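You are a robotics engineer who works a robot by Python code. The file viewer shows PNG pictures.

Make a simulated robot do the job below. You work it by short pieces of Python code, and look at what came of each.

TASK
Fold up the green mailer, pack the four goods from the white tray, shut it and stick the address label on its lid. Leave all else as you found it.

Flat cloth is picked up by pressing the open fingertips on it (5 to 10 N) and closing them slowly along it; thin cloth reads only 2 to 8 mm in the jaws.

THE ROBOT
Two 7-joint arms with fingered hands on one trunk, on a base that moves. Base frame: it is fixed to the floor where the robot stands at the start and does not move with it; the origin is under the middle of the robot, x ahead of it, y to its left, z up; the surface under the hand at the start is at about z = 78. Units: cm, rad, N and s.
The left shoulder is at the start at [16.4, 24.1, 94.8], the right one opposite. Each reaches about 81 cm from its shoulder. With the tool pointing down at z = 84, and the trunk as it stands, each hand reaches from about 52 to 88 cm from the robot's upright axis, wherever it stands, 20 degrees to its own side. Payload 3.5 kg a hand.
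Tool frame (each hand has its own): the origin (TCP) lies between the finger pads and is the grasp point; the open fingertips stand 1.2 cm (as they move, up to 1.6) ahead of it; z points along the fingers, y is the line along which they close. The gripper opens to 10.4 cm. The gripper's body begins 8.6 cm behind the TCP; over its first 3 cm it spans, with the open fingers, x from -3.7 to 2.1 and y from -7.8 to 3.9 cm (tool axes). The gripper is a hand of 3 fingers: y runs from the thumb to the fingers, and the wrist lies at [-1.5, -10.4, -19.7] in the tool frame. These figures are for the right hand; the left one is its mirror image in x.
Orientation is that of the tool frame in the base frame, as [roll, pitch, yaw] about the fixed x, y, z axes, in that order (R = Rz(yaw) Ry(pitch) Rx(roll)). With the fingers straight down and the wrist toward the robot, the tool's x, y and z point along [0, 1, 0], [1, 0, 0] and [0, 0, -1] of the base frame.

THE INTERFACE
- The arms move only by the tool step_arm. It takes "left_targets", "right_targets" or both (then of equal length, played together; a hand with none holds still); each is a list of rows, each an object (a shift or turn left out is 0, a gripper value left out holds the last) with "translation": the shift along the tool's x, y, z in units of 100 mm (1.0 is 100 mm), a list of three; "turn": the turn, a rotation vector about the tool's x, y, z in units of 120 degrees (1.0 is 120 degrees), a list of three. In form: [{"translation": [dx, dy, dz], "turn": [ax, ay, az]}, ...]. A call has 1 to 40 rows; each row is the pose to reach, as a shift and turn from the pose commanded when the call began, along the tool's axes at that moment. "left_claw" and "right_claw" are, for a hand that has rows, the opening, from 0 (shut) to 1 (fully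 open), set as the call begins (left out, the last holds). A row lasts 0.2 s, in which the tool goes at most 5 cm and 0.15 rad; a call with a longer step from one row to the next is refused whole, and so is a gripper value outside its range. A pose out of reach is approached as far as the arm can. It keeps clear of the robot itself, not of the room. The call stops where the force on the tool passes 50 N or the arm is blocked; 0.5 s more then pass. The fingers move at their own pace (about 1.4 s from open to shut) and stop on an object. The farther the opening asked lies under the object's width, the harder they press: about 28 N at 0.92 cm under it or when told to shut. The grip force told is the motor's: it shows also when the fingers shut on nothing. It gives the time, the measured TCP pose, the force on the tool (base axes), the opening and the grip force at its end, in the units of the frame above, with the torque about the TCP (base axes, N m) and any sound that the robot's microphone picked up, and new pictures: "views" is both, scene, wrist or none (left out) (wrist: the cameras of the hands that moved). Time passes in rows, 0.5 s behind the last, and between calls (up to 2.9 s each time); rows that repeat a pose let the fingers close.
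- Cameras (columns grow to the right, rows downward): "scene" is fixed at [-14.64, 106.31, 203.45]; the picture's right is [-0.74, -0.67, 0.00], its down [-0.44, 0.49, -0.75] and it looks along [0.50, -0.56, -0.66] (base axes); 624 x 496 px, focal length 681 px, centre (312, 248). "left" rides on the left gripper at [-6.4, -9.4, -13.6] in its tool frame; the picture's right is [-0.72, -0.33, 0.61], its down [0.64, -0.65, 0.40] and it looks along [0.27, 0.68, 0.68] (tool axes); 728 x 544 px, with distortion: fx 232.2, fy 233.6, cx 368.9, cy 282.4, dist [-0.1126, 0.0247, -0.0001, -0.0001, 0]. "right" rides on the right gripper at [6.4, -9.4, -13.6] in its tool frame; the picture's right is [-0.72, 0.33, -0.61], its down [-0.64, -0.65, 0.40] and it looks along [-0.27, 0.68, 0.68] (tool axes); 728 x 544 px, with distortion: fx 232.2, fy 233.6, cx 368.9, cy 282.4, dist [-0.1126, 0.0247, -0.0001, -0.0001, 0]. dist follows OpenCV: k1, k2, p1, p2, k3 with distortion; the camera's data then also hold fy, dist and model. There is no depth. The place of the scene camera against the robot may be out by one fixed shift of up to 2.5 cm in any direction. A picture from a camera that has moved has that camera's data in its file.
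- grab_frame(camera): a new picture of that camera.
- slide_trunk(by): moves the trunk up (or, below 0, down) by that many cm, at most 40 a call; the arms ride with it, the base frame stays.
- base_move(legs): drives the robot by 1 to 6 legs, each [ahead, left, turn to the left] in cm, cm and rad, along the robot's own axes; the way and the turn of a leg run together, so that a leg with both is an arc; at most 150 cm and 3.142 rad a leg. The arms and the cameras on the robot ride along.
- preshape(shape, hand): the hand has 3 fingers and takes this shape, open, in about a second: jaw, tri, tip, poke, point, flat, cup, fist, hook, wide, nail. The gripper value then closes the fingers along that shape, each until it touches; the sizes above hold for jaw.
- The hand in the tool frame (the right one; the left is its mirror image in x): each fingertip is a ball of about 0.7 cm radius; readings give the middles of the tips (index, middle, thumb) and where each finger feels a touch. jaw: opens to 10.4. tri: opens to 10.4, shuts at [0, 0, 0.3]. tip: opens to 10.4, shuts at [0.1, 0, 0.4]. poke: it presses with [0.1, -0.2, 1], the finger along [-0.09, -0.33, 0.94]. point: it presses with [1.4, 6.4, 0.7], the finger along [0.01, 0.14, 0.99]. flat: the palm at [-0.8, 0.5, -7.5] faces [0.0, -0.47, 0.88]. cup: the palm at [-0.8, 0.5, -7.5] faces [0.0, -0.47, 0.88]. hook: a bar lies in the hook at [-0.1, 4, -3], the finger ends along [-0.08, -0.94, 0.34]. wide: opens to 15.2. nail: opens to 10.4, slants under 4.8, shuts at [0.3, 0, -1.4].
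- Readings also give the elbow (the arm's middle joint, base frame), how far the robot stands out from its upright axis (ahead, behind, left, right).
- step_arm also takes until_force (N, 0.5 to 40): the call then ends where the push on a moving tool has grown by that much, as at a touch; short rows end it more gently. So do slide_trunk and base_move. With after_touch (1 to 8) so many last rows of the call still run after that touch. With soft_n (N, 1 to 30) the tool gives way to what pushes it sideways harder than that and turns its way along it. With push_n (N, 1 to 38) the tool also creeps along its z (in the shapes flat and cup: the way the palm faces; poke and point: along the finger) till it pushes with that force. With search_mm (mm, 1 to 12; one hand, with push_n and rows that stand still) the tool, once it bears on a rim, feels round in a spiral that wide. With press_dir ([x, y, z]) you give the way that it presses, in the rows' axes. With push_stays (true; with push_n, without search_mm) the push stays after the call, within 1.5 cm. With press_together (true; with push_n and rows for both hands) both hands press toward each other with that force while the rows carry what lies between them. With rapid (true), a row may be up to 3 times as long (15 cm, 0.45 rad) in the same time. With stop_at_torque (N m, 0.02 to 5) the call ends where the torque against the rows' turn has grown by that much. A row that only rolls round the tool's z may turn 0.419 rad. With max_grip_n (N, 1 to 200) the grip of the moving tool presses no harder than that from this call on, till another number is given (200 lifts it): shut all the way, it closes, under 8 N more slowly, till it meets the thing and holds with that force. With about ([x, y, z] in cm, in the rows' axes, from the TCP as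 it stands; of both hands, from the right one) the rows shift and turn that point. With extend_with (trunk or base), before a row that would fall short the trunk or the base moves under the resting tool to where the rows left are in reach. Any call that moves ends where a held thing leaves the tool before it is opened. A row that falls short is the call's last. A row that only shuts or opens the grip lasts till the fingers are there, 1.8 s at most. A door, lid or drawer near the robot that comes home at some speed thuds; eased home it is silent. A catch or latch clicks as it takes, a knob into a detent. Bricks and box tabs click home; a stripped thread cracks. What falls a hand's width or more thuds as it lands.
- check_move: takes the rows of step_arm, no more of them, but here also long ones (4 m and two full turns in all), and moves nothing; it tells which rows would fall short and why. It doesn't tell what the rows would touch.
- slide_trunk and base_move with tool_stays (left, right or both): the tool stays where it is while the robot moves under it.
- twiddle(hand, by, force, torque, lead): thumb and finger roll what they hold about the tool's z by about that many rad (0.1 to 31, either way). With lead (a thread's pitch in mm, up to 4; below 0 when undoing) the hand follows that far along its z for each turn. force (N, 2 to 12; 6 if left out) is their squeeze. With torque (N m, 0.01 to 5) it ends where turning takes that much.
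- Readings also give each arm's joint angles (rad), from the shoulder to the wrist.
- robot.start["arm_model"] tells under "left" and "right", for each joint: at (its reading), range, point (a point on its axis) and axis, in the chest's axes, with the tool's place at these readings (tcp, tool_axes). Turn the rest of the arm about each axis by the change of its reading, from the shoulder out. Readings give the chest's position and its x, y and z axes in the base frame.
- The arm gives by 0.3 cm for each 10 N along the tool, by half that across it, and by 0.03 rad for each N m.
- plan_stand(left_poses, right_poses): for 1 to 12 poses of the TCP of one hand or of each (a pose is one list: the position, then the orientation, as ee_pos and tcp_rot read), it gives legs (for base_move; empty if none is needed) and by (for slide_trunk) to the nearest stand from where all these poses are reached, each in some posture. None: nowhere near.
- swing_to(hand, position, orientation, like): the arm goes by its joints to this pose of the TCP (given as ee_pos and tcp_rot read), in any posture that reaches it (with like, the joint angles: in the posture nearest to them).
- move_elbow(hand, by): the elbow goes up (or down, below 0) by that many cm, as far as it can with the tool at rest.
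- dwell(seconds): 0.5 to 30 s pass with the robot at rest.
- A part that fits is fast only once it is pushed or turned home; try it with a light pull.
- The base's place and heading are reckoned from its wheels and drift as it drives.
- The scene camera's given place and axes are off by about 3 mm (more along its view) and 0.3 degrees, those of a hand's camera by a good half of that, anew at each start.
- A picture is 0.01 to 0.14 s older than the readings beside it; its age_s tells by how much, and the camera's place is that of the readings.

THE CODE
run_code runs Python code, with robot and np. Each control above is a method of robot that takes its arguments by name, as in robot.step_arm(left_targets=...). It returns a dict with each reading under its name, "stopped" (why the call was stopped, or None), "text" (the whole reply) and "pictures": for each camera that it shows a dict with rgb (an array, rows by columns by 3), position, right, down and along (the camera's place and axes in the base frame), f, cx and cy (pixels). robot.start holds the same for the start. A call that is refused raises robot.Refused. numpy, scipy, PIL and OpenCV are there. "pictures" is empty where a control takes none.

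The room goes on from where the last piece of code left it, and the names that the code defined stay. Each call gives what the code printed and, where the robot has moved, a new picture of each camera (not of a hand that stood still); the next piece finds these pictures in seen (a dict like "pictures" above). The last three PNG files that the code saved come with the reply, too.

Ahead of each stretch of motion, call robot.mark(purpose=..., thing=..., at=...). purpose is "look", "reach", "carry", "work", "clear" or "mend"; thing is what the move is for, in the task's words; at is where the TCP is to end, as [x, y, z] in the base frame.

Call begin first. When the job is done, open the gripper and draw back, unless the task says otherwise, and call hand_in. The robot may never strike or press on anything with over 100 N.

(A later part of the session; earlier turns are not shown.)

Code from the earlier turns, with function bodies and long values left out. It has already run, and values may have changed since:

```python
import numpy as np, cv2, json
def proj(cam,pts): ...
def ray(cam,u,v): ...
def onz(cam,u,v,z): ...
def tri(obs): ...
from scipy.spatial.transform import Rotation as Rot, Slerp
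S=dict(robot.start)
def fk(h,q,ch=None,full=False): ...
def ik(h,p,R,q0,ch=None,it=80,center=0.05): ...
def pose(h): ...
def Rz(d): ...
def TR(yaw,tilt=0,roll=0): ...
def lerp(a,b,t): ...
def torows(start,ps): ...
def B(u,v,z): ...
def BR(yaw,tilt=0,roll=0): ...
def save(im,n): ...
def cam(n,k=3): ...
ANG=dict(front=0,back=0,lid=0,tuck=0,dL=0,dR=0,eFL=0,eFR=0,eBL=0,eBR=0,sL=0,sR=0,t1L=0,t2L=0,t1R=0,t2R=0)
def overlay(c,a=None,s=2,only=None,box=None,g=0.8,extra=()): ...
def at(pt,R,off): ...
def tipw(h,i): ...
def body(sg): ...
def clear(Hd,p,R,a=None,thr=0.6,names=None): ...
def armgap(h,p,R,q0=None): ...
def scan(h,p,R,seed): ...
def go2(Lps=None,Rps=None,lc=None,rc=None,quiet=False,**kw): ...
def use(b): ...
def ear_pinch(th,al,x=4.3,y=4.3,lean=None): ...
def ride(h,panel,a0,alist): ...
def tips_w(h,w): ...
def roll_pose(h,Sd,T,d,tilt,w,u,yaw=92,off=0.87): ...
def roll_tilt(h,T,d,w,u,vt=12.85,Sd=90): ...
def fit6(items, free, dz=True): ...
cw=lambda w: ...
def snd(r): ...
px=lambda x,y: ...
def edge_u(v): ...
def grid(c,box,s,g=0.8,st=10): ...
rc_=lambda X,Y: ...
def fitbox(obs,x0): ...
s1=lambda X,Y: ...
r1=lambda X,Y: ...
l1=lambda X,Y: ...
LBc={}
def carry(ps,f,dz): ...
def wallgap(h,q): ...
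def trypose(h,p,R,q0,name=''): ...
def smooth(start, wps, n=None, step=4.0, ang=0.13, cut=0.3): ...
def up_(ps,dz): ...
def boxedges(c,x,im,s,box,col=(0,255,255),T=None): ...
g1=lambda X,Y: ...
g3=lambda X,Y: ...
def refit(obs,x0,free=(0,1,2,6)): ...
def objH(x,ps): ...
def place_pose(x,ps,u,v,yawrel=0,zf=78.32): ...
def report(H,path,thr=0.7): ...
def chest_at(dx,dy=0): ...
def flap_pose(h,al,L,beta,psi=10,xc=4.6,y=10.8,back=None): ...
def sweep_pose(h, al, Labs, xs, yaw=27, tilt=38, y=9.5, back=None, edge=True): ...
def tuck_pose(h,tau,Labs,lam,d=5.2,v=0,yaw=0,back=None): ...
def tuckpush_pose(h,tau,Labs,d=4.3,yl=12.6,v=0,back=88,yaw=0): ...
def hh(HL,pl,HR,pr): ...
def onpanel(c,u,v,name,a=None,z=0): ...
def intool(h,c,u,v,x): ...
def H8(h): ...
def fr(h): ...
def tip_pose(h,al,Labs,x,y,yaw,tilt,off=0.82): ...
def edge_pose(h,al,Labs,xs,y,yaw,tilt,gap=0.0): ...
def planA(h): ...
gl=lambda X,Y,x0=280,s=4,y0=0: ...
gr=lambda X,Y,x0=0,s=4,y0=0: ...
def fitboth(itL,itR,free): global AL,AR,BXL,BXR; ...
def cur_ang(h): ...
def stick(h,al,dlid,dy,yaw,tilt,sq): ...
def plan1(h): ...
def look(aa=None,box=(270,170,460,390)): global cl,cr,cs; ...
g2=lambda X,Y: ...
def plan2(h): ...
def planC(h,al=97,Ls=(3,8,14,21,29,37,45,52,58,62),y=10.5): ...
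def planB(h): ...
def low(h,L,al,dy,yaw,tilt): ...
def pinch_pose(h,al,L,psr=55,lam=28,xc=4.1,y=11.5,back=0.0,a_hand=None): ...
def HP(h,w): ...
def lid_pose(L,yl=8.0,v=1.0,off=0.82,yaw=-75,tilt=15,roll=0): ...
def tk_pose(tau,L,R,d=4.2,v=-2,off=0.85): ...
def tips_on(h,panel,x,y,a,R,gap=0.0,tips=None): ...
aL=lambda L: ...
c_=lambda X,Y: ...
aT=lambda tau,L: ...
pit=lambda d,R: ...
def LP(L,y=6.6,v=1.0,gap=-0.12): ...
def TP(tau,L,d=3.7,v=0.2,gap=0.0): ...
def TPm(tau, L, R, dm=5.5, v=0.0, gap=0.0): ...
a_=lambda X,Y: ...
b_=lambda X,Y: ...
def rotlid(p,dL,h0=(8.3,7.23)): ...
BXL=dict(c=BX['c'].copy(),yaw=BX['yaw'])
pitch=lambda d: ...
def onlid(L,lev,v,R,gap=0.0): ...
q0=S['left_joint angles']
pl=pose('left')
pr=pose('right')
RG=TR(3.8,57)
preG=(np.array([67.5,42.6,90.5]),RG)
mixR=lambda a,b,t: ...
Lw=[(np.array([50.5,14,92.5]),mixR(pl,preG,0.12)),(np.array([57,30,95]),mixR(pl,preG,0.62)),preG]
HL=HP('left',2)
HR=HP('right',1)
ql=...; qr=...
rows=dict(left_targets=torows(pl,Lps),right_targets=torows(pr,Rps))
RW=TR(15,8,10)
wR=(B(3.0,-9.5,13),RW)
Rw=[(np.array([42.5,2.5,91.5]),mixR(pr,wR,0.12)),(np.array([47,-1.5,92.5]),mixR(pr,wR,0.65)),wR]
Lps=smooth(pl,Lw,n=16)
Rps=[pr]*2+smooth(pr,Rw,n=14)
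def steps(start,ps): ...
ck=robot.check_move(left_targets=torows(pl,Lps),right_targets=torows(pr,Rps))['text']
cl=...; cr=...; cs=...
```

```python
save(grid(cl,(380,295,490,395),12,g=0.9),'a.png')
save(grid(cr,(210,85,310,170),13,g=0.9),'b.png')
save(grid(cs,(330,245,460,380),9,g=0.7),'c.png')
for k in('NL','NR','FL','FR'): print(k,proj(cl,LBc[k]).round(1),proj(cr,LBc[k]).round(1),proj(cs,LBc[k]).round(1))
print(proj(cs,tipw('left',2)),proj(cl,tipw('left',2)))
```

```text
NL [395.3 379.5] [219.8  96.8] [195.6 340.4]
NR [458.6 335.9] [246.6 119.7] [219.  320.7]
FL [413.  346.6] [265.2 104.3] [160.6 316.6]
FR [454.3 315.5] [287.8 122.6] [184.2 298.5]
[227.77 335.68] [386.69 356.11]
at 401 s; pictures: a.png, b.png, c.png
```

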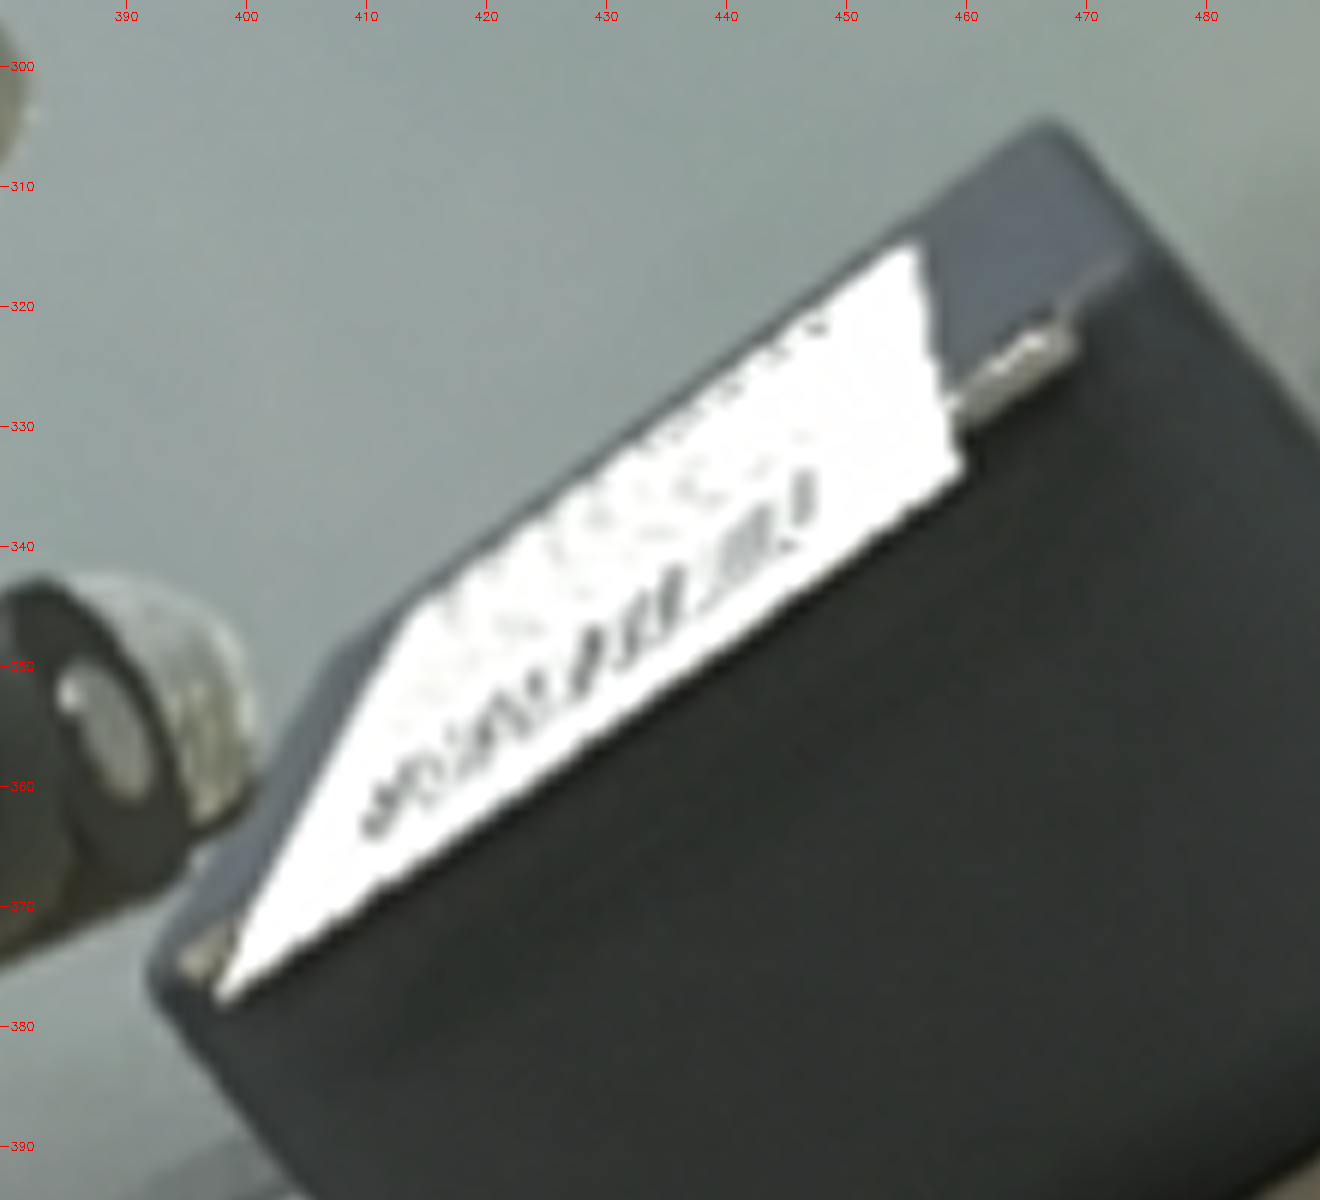

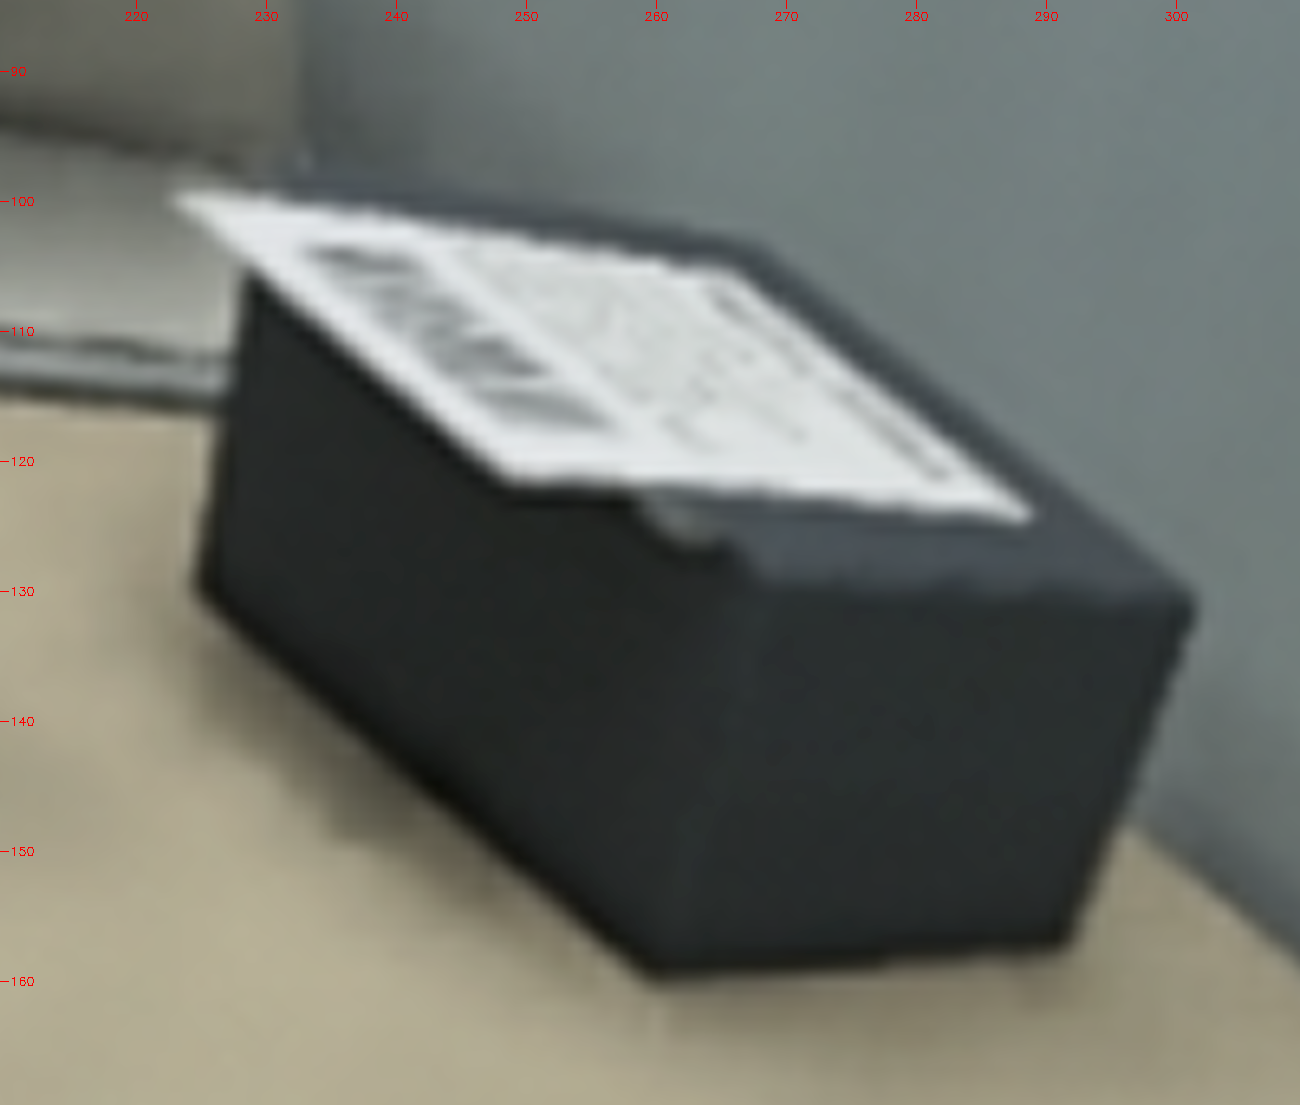

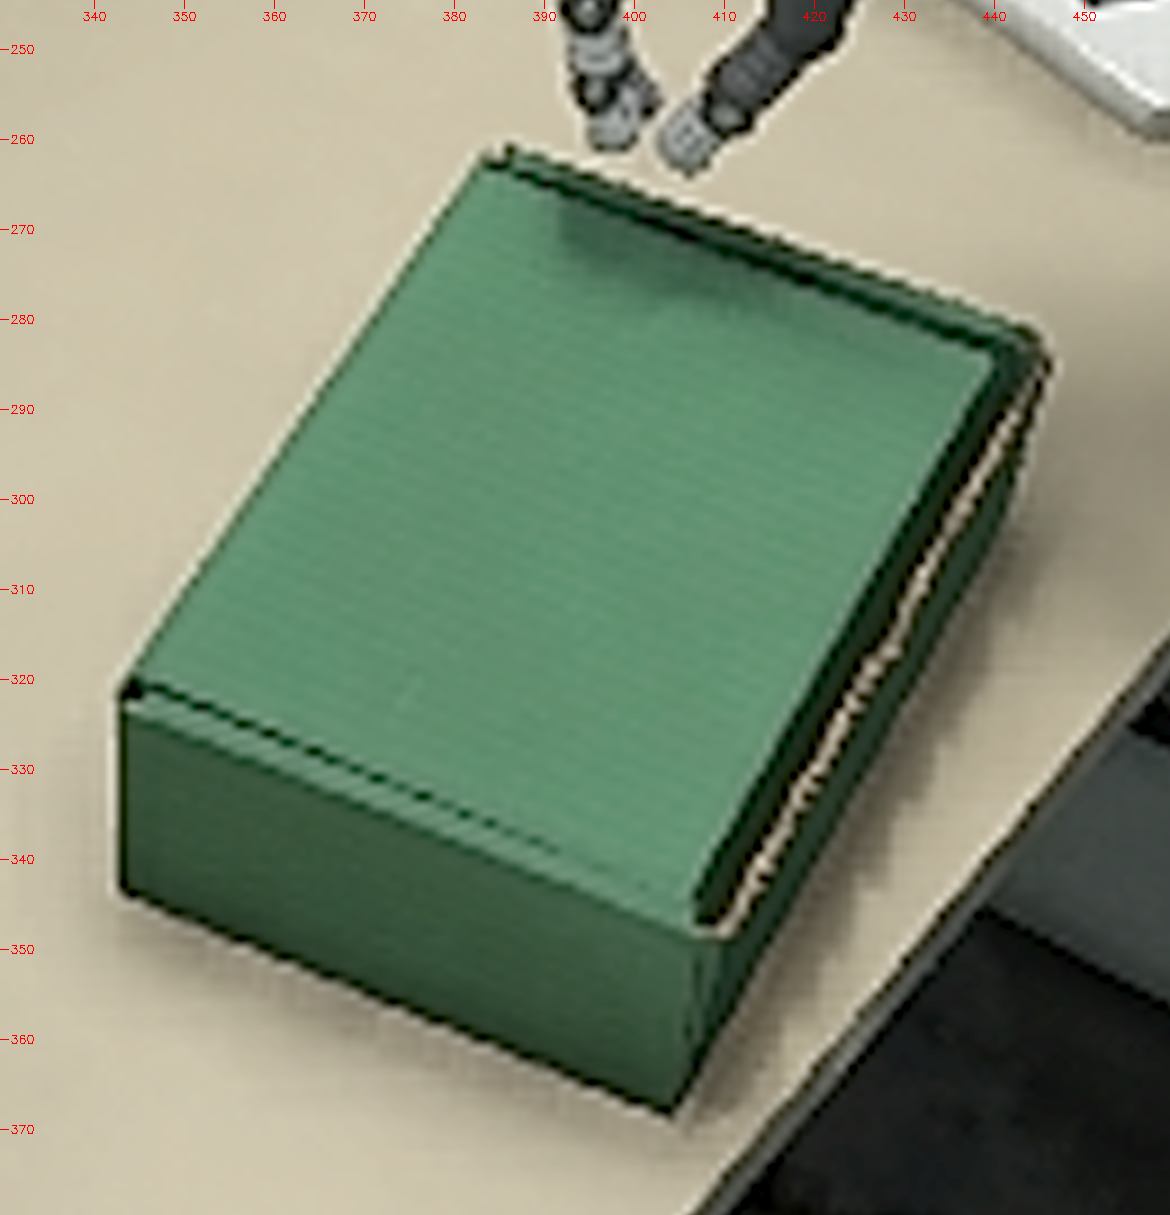

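```python
ob={'NL':[(cl,397.5,378),(cr,222.5,99.6),(cs,195.8,340.8)],'NR':[(cl,459.8,333.5),(cr,248.8,122),(cs,219,320.7)],'FR':[(cl,456,314.3),(cr,289,124.3),(cs,184.3,298.3)],'FL':[(cl,413,345.5),(cr,265.5,105.2),(cs,160.6,316.7)]}
LB={}
for k,o in ob.items():
    p,e=tri(o);p2,e2=tri([o[0],o[2]]);LB[k]=p;print(k,p.round(2),np.round(e,2),'| L+S',p2.round(2),np.round(e2,2))
print('bar',tri([(cl,468,322.5),(cr,263,125.3)]),tri([(cl,395.5,374.5),(cs,184.8,338)]))
print('thumb in scene: seen',(130+1000/10-.5,270+665/10-.5),'model',proj(cs,tipw('left',2)), onz(cs,229.5,336,tipw('left',2)[2]),tipw('left',2))
print('right thumb',onz(cs,405.8,260.8,tipw('right',2)[2]),tipw('right',2))
RG=TR(3.8,57)
for w in (3.1,0.25): print(w,[(RG@np.array(t)).round(2) for t in ([-0.6,w/2+0.7,0.4],[1.1,w/2+0.7,0.4],[0,-w/2-0.7,0.27])])
```

```text
NL [73.36 46.5  85.35] [0.18 0.16 0.2 ] | L+S [73.18 46.56 85.46] [0.15 0.15]
NR [73.94 38.84 85.31] [0.2  0.14 0.15] | L+S [73.75 38.92 85.47] [0.12 0.12]
FR [85.33 39.63 85.51] [0.11 0.06 0.08] | L+S [85.27 39.66 85.58] [0.09 0.09]
FL [84.72 47.33 85.64] [0.15 0.11 0.06] | L+S [84.68 47.36 85.73] [0.09 0.09]
bar (array([76.73, 37.96, 85.33]), [0.037766735380972055, 0.037766735380970036]) (array([75.62, 47.74, 85.45]), [0.07296939987778903, 0.07296939987780071])
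thumb in scene: seen (229.5, 336.0) model [227.77 335.68] [66.2  42.33 88.6 ] [66.55 42.51 88.6 ]
right thumb [50.31 -1.79 90.74] [50.72 -1.68 90.74]
3.1 [array([ 1.6 , -0.5 ,  1.67]), array([1.48, 1.2 , 1.67]), array([-1.  , -0.07, -2.03])]
0.25 [array([ 0.82, -0.55,  0.47]), array([0.71, 1.15, 0.47]), array([-0.22, -0.01, -0.84])]
at 401 s; pictures: none, as the robot has not moved
```

```python
pl=pose('left');G=(np.array([75.05,42.8,85.52]),RG)
Lps=smooth(pl,[(np.array([71.0,42.55,85.7]),RG),G],n=9)
print([p.round(1) for p,_ in Lps],steps(pl,Lps))
ck=robot.check_move(left_targets=torows(pl,Lps))['text'];print(ck[:200])
assert ck.startswith('every row')
robot.mark(purpose='reach',thing='address label',at=G[0].tolist())
r=go2(Lps,None)
cl=cam('left');cr=cam('right');cs=cam('scene')
save(grid(cl,(280,230,480,420),7,g=0.8),'a.png')
save(grid(cr,(170,60,310,170),9,g=0.8),'b.png')
save(grid(cs,(130,270,260,370),10,g=0.8),'c.png')
```

```text
[array([67.9, 42.6, 90.2]), array([68.5, 42.6, 89.2]), array([69.3, 42.6, 88.2]), array([70.2, 42.6, 87.2]), array([71.2, 42.6, 86.4]), array([72.3, 42.6, 85.8]), array([73.6, 42.7, 85.6]), array([74.6, 42.8, 85.5]), array([75. , 42.8, 85.5])] (np.float64(1.31), 0.001)
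every row is in reach
left fingertips at the last pose, as now bent (base frame): [[76.7, 42.4, 87.0], [76.6, 44.1, 87.1], [74.1, 42.8, 83.3]]
t 403.1 stopped: None
  left [74.98, 42.76, 85.23] rot [2.15, -0.003, 1.639] F [0.5, 0.0, 0.7] T [0.01, -0.01, -0.01] op 3.16 grip 0.0 elb [24.98, 43.31, 88.36]
     tips [[-0.6, 2.25, 0.4], [1.09, 2.34, 0.39], [-0.03, -2.26, 0.26]] q [1.658, 0.463, -1.014, 0.639, -0.845, -0.18, 1.911]
   left joints allow a turn about the tool's z of : [0.0, -1.047]
at 403 s; pictures: scene, left, a.png, b.png, c.png
```

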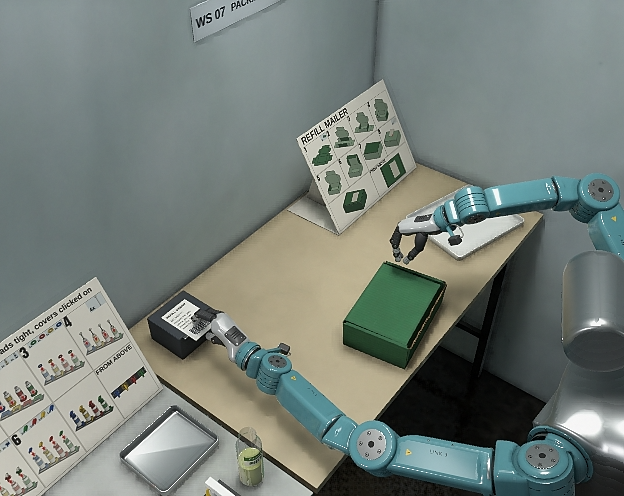

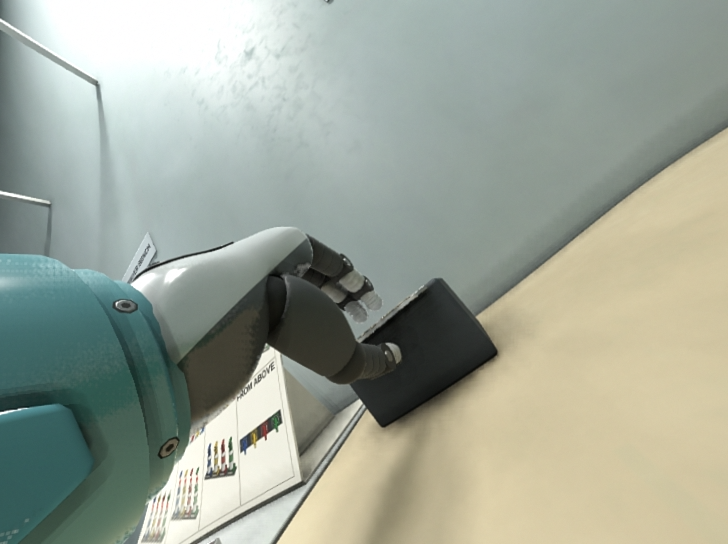

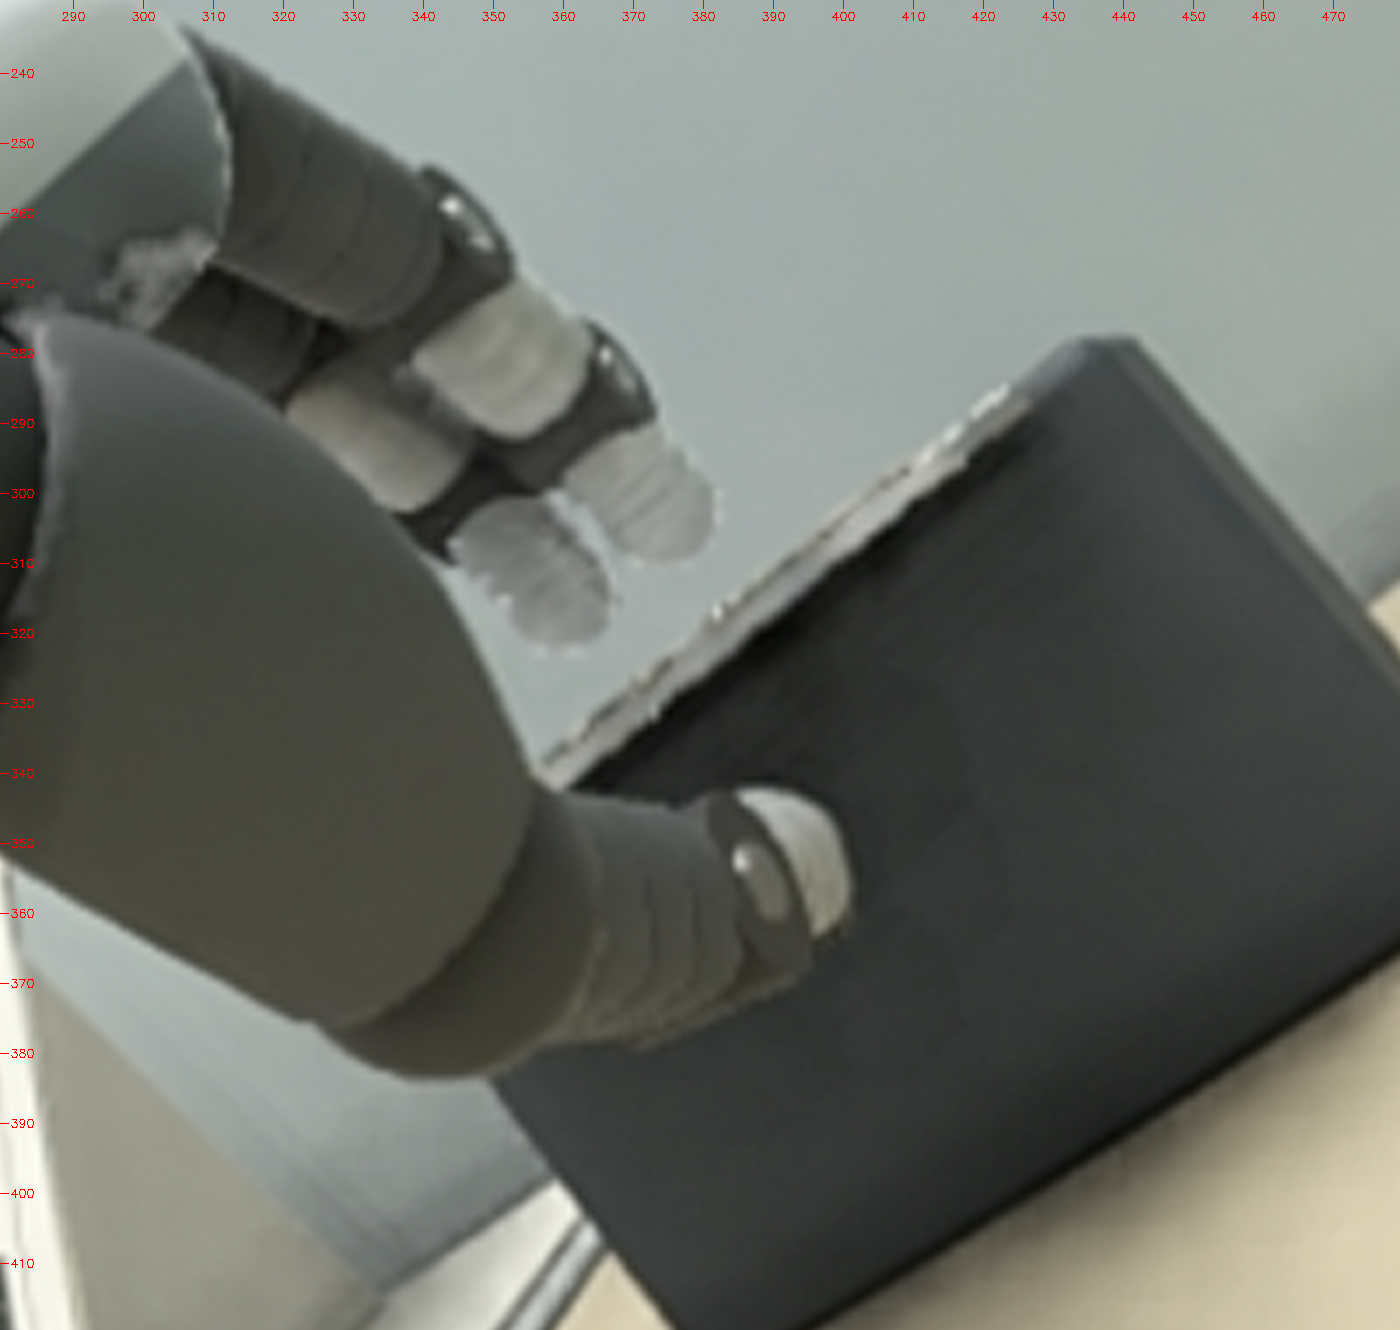

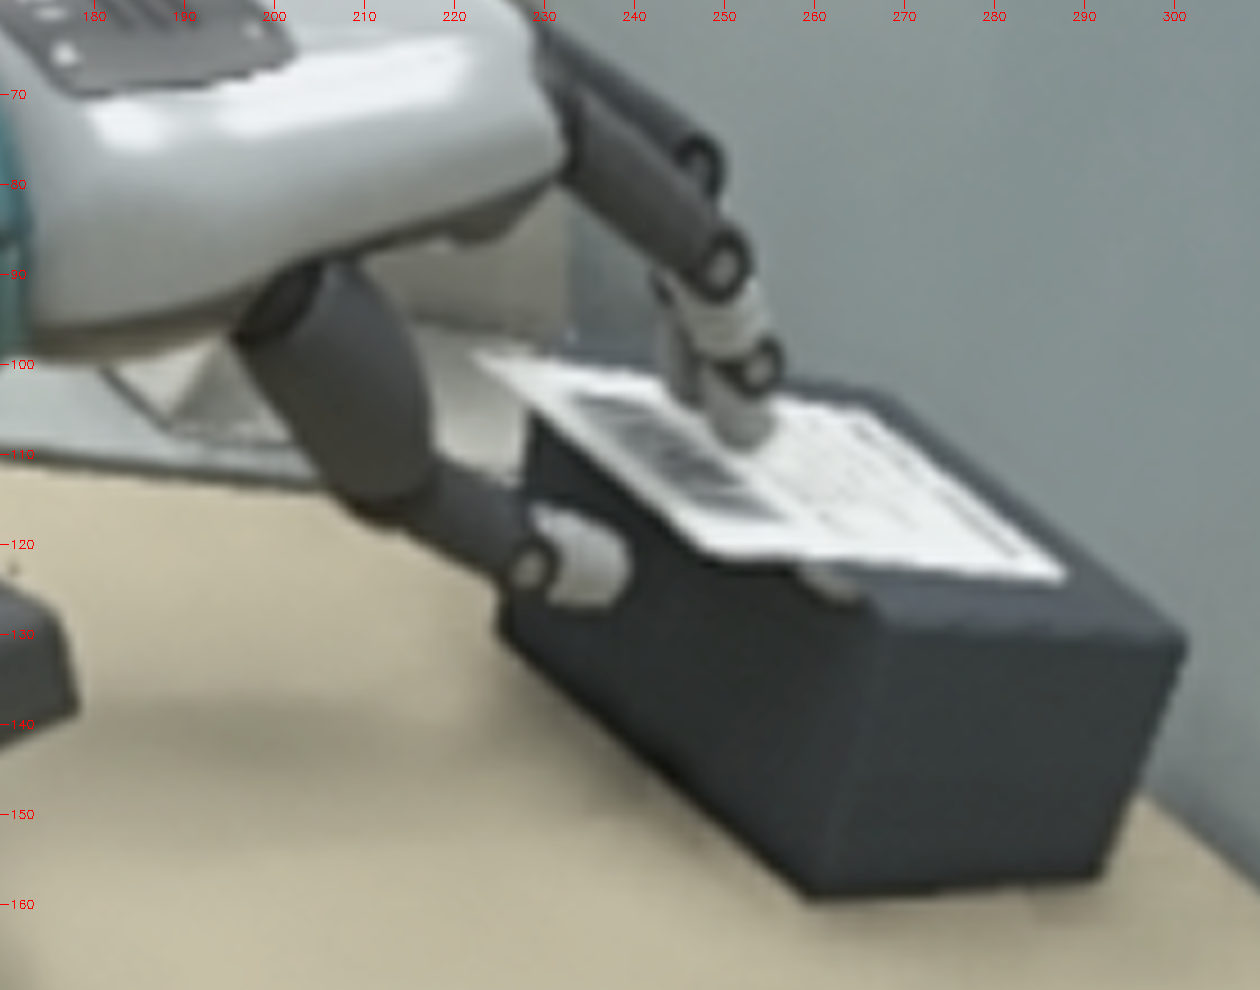

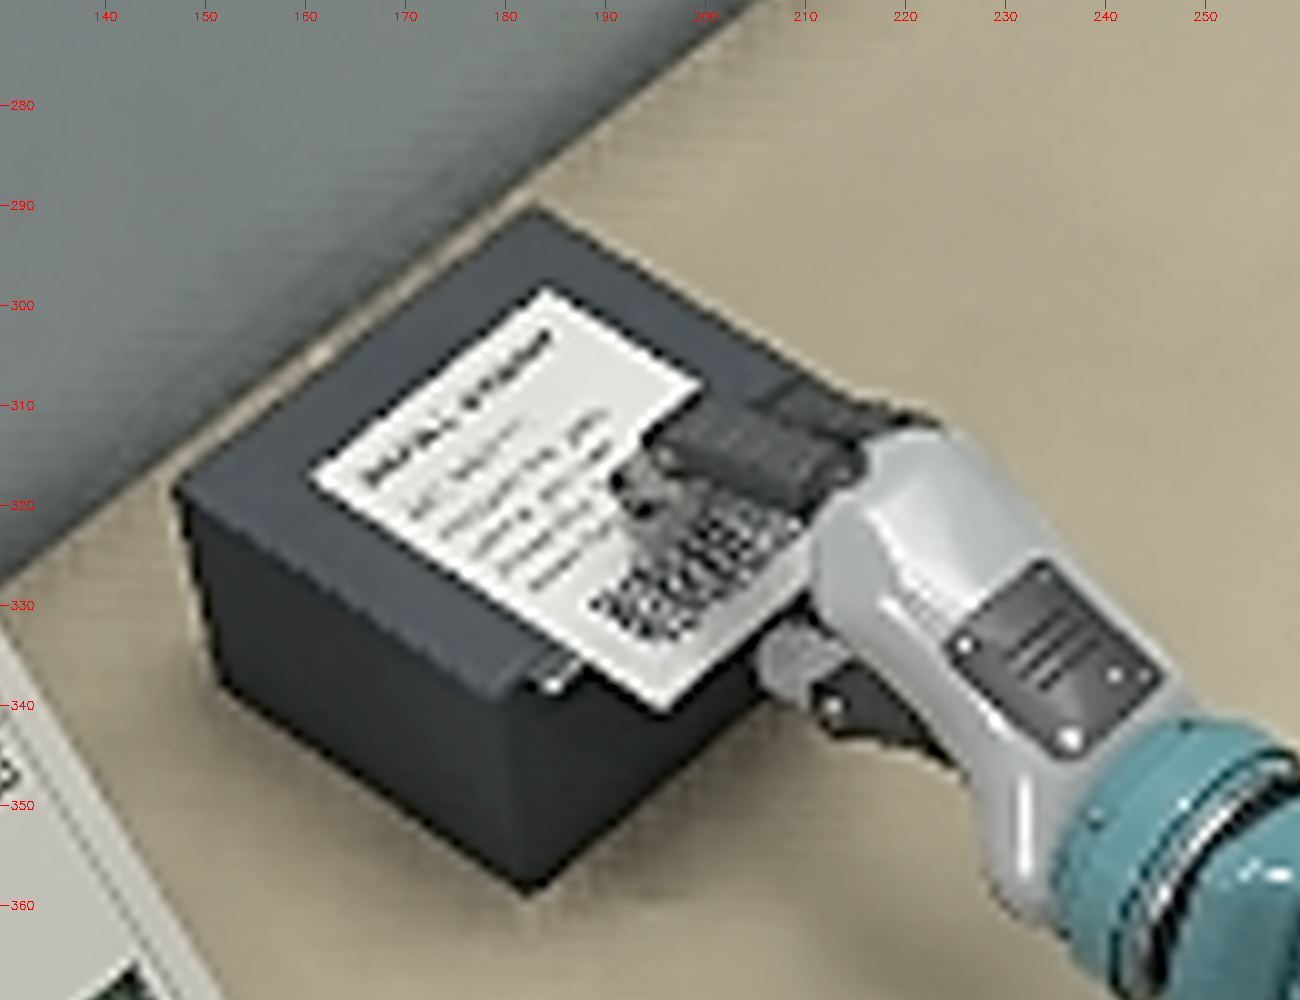

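```python
th=tri([(cr,235.5,122.3),(cs,208.7,335.3)]);nl=tri([(cr,222.0,99.0),(cs,195.6,340.6)]);nr=tri([(cr,248.3,121.6),(cs,219,320.7)]);bl_=tri([(cr,263,125),(cs,213.5,313.7)])
print(th,nl,nr,tipw('left',2),tipw('left',0),sep='\n')
print(proj(cr,tipw('left',2)),proj(cr,tipw('left',0)),proj(cs,tipw('left',2)))
for k in ('NL','NR','FR'): print(k,proj(cl,LB[k]).round(1))
d=ray(cl,417,296);print('NR from left cam at x=73.85',cl['position']+d*(73.85-cl['position'][0])/d[0])
```

```text
(array([73.97, 42.34, 83.05]), [0.10199931374118051, 0.10199931374115666])
(array([73.39, 46.53, 85.25]), [0.09446753350886622, 0.09446753350886582])
(array([73.94, 38.85, 85.17]), [0.04537307783733086, 0.045373077837331015])
[73.96 42.67 83.2 ]
[76.58 42.26 86.89]
[234.08 120.8 ] [250.79 104.98] [207.41 335.32]
NL [331.5 361.5]
NR [410.9 297.5]
FR [426.1 287.5]
NR from left cam at x=73.85 [73.85 38.44 85.13]
at 403 s; pictures: none, as the robot has not moved
```

```python
pl=pose('left');d=np.array([0.15,0.02,0.22])
Lps=[(pl[0]+d*t,pl[1]) for t in (0.6,1,1,1,1,1)]
robot.mark(purpose='reach',thing='address label',at=Lps[-1][0].tolist())
r=go2(Lps,None,lc=0.0,max_grip_n=10)
def lab_look():
    global cl,cr,cs
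    cl=cam('left');cr=cam('right');cs=cam('scene')
    p=pose('left')[0];u,v=proj(cs,p);a,b=proj(cr,p)
    save(grid(cl,(280,230,480,420),6,g=0.8),'a.png')
    a=int(np.clip(a,75,650));b=int(np.clip(b,60,480));save(grid(cr,(a-75,b-60,a+75,b+60),8,g=0.8),'b.png')
    save(grid(cs,(int(u)-75,int(v)-55,int(u)+55,int(v)+55),9,g=0.8),'c.png')
lab_look()
```

```text
t 404.7 stopped: None
  left [75.12, 42.75, 85.64] rot [2.145, -0.003, 1.641] F [-1.0, -0.3, 0.9] T [-0.01, -0.02, -0.01] op 0.54 grip 3.0 elb [24.84, 42.75, 88.87]
     tips [[-0.54, 0.98, 0.38], [1.02, 0.99, 0.4], [0.01, -1.06, 0.33]] q [1.663, 0.456, -1.005, 0.625, -0.855, -0.175, 1.913]
   left_mean force : [-0.1, 0.26, 0.8]
   left_touch : [[-0.64, 0.48, 0.68], [1.29, 0.57, 0.87], [0.05, -0.83, -1.09]]
   right_mean force : [-0.34, 0.17, -0.23]
   left joints allow a turn about the tool's z of : [0.0, -0.873]
at 405 s; pictures: scene, left, a.png, b.png, c.png
```

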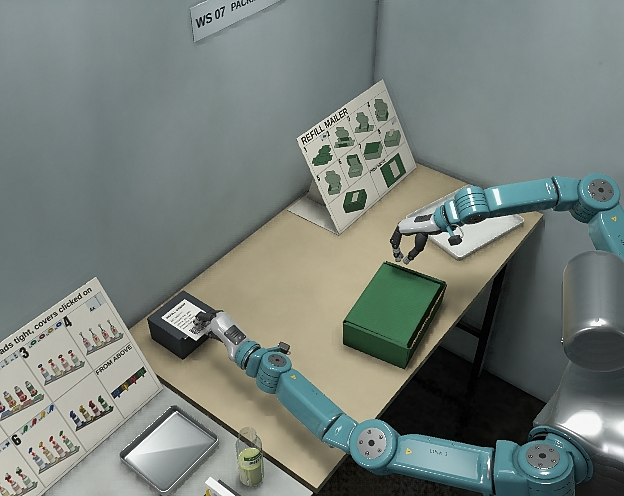

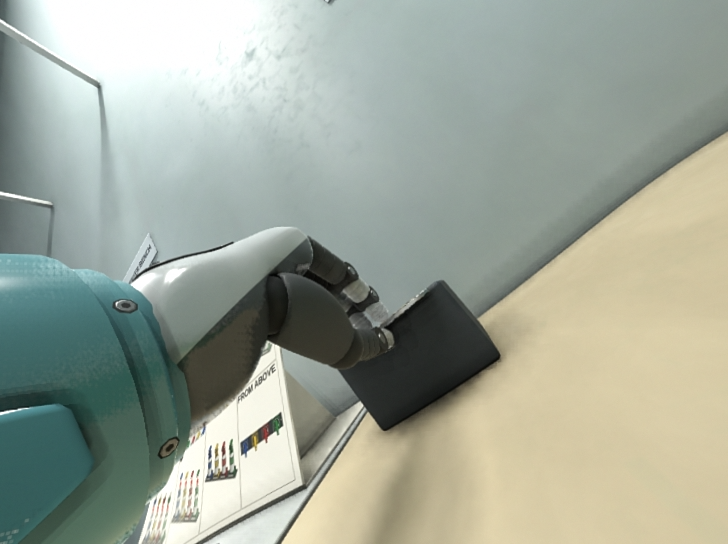

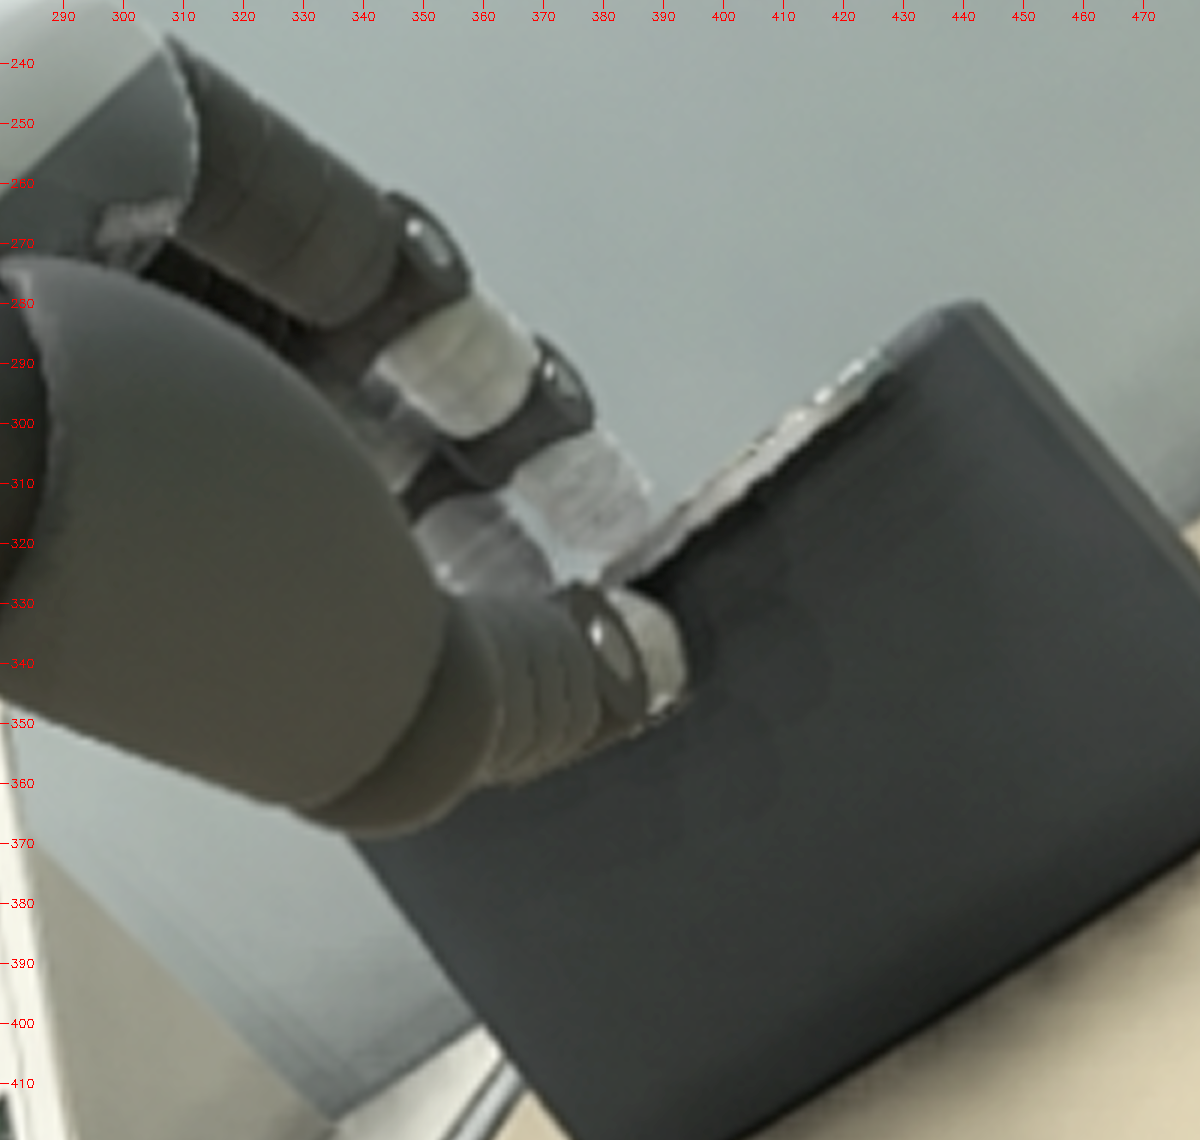

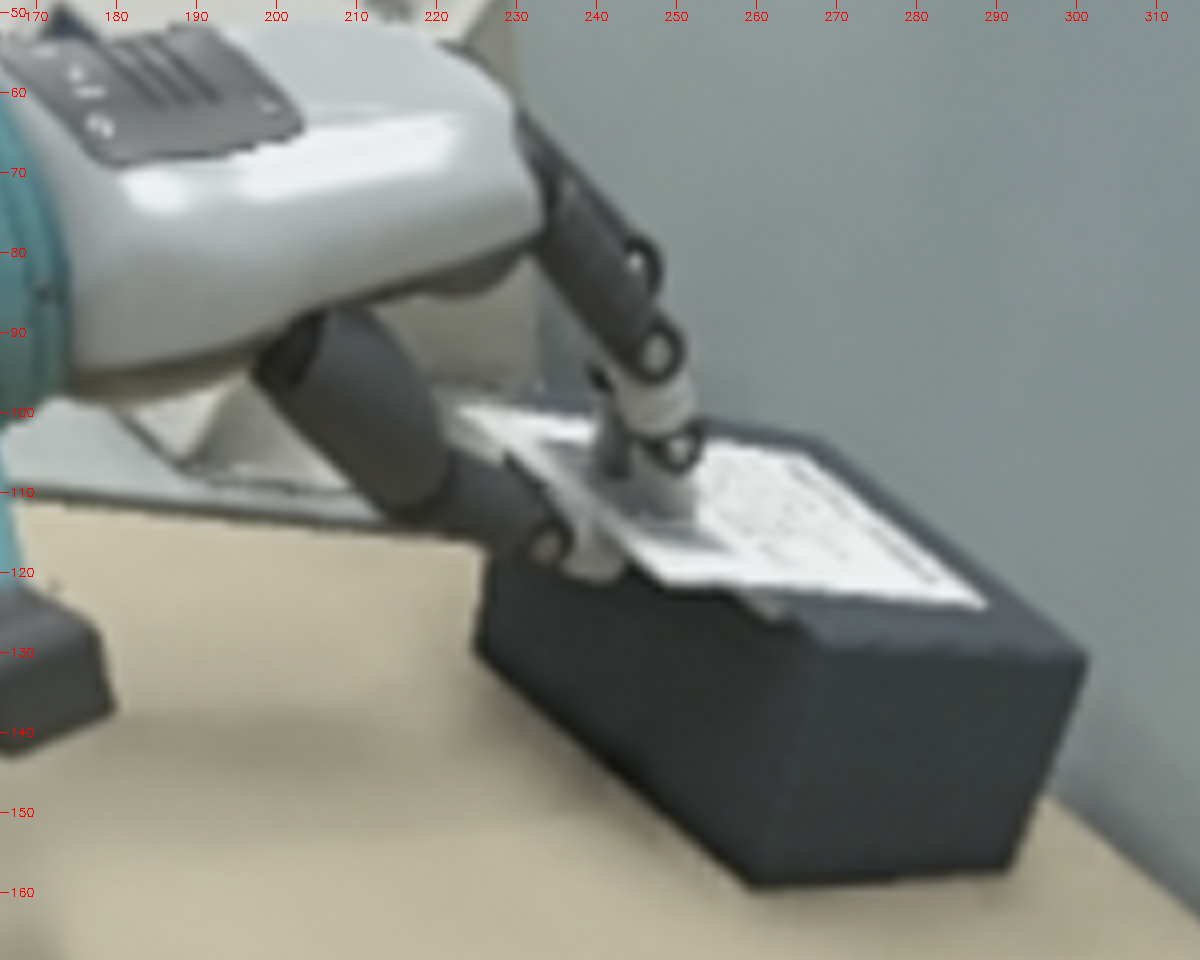

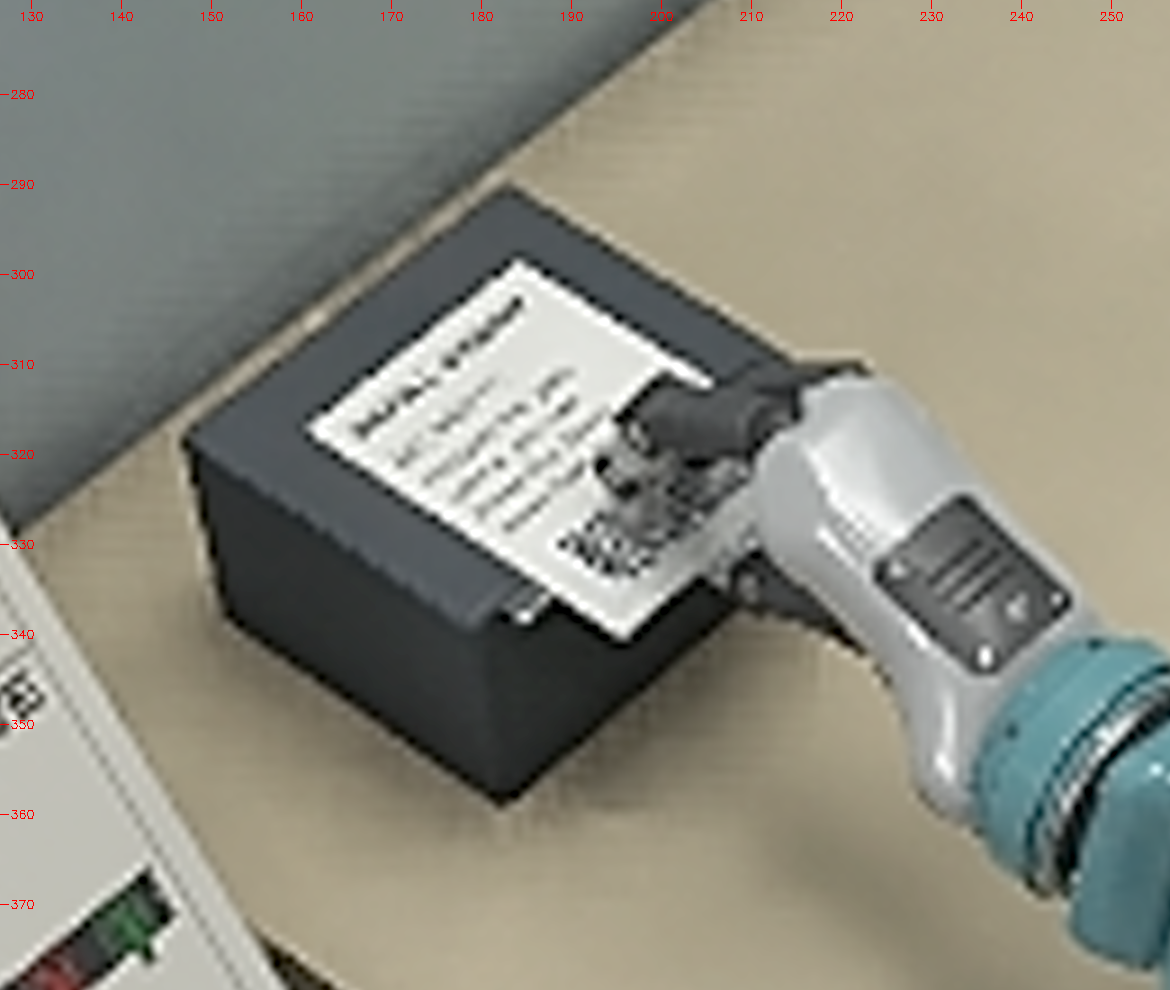

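```python
pl=pose('left');P0L=pl;A_=Rz(3.8)[:,0]
arc=[(0.0,0.15),(0.03,0.6),(0.15,1.3),(0.35,2.1),(0.6,2.9)]
Lps=[(pl[0]+A_*a+[0,0,b],pl[1]) for a,b in arc]
ck=robot.check_move(left_targets=torows(pl,Lps+[(pl[0]+A_*1.6+[0,0,6],pl[1])]))['text'];print(ck[:120])
assert ck.startswith('every row')
robot.mark(purpose='work',thing='address label',at=Lps[-1][0].tolist())
r=go2(Lps,None,until_force=6)
lab_look()
```

```text
every row is in reach
left fingertips at the last pose, as now bent (base frame): [[77.8, 42.5, 92.2], [77.7, 44.1, 92.2
t 406.6 stopped: None
  left [75.84, 42.76, 88.43] rot [2.148, -0.002, 1.64] F [0.1, -0.3, -0.3] T [-0.01, -0.03, 0.01] op 0.41 grip 10.0 elb [25.53, 42.39, 90.89]
     tips [[-0.65, 0.68, 0.32], [1.09, 0.63, 0.34], [-0.06, -0.49, 0.17]] q [1.751, 0.44, -1.089, 0.564, -0.71, -0.152, 1.84]
   left_touch : [[-0.66, 0.22, 0.23], [1.12, 0.11, 0.29], [-0.06, 0.17, 0.18]]
   left joints allow a turn about the tool's z of : [0.0, -0.873]
at 407 s; pictures: scene, left, a.png, b.png, c.png
```

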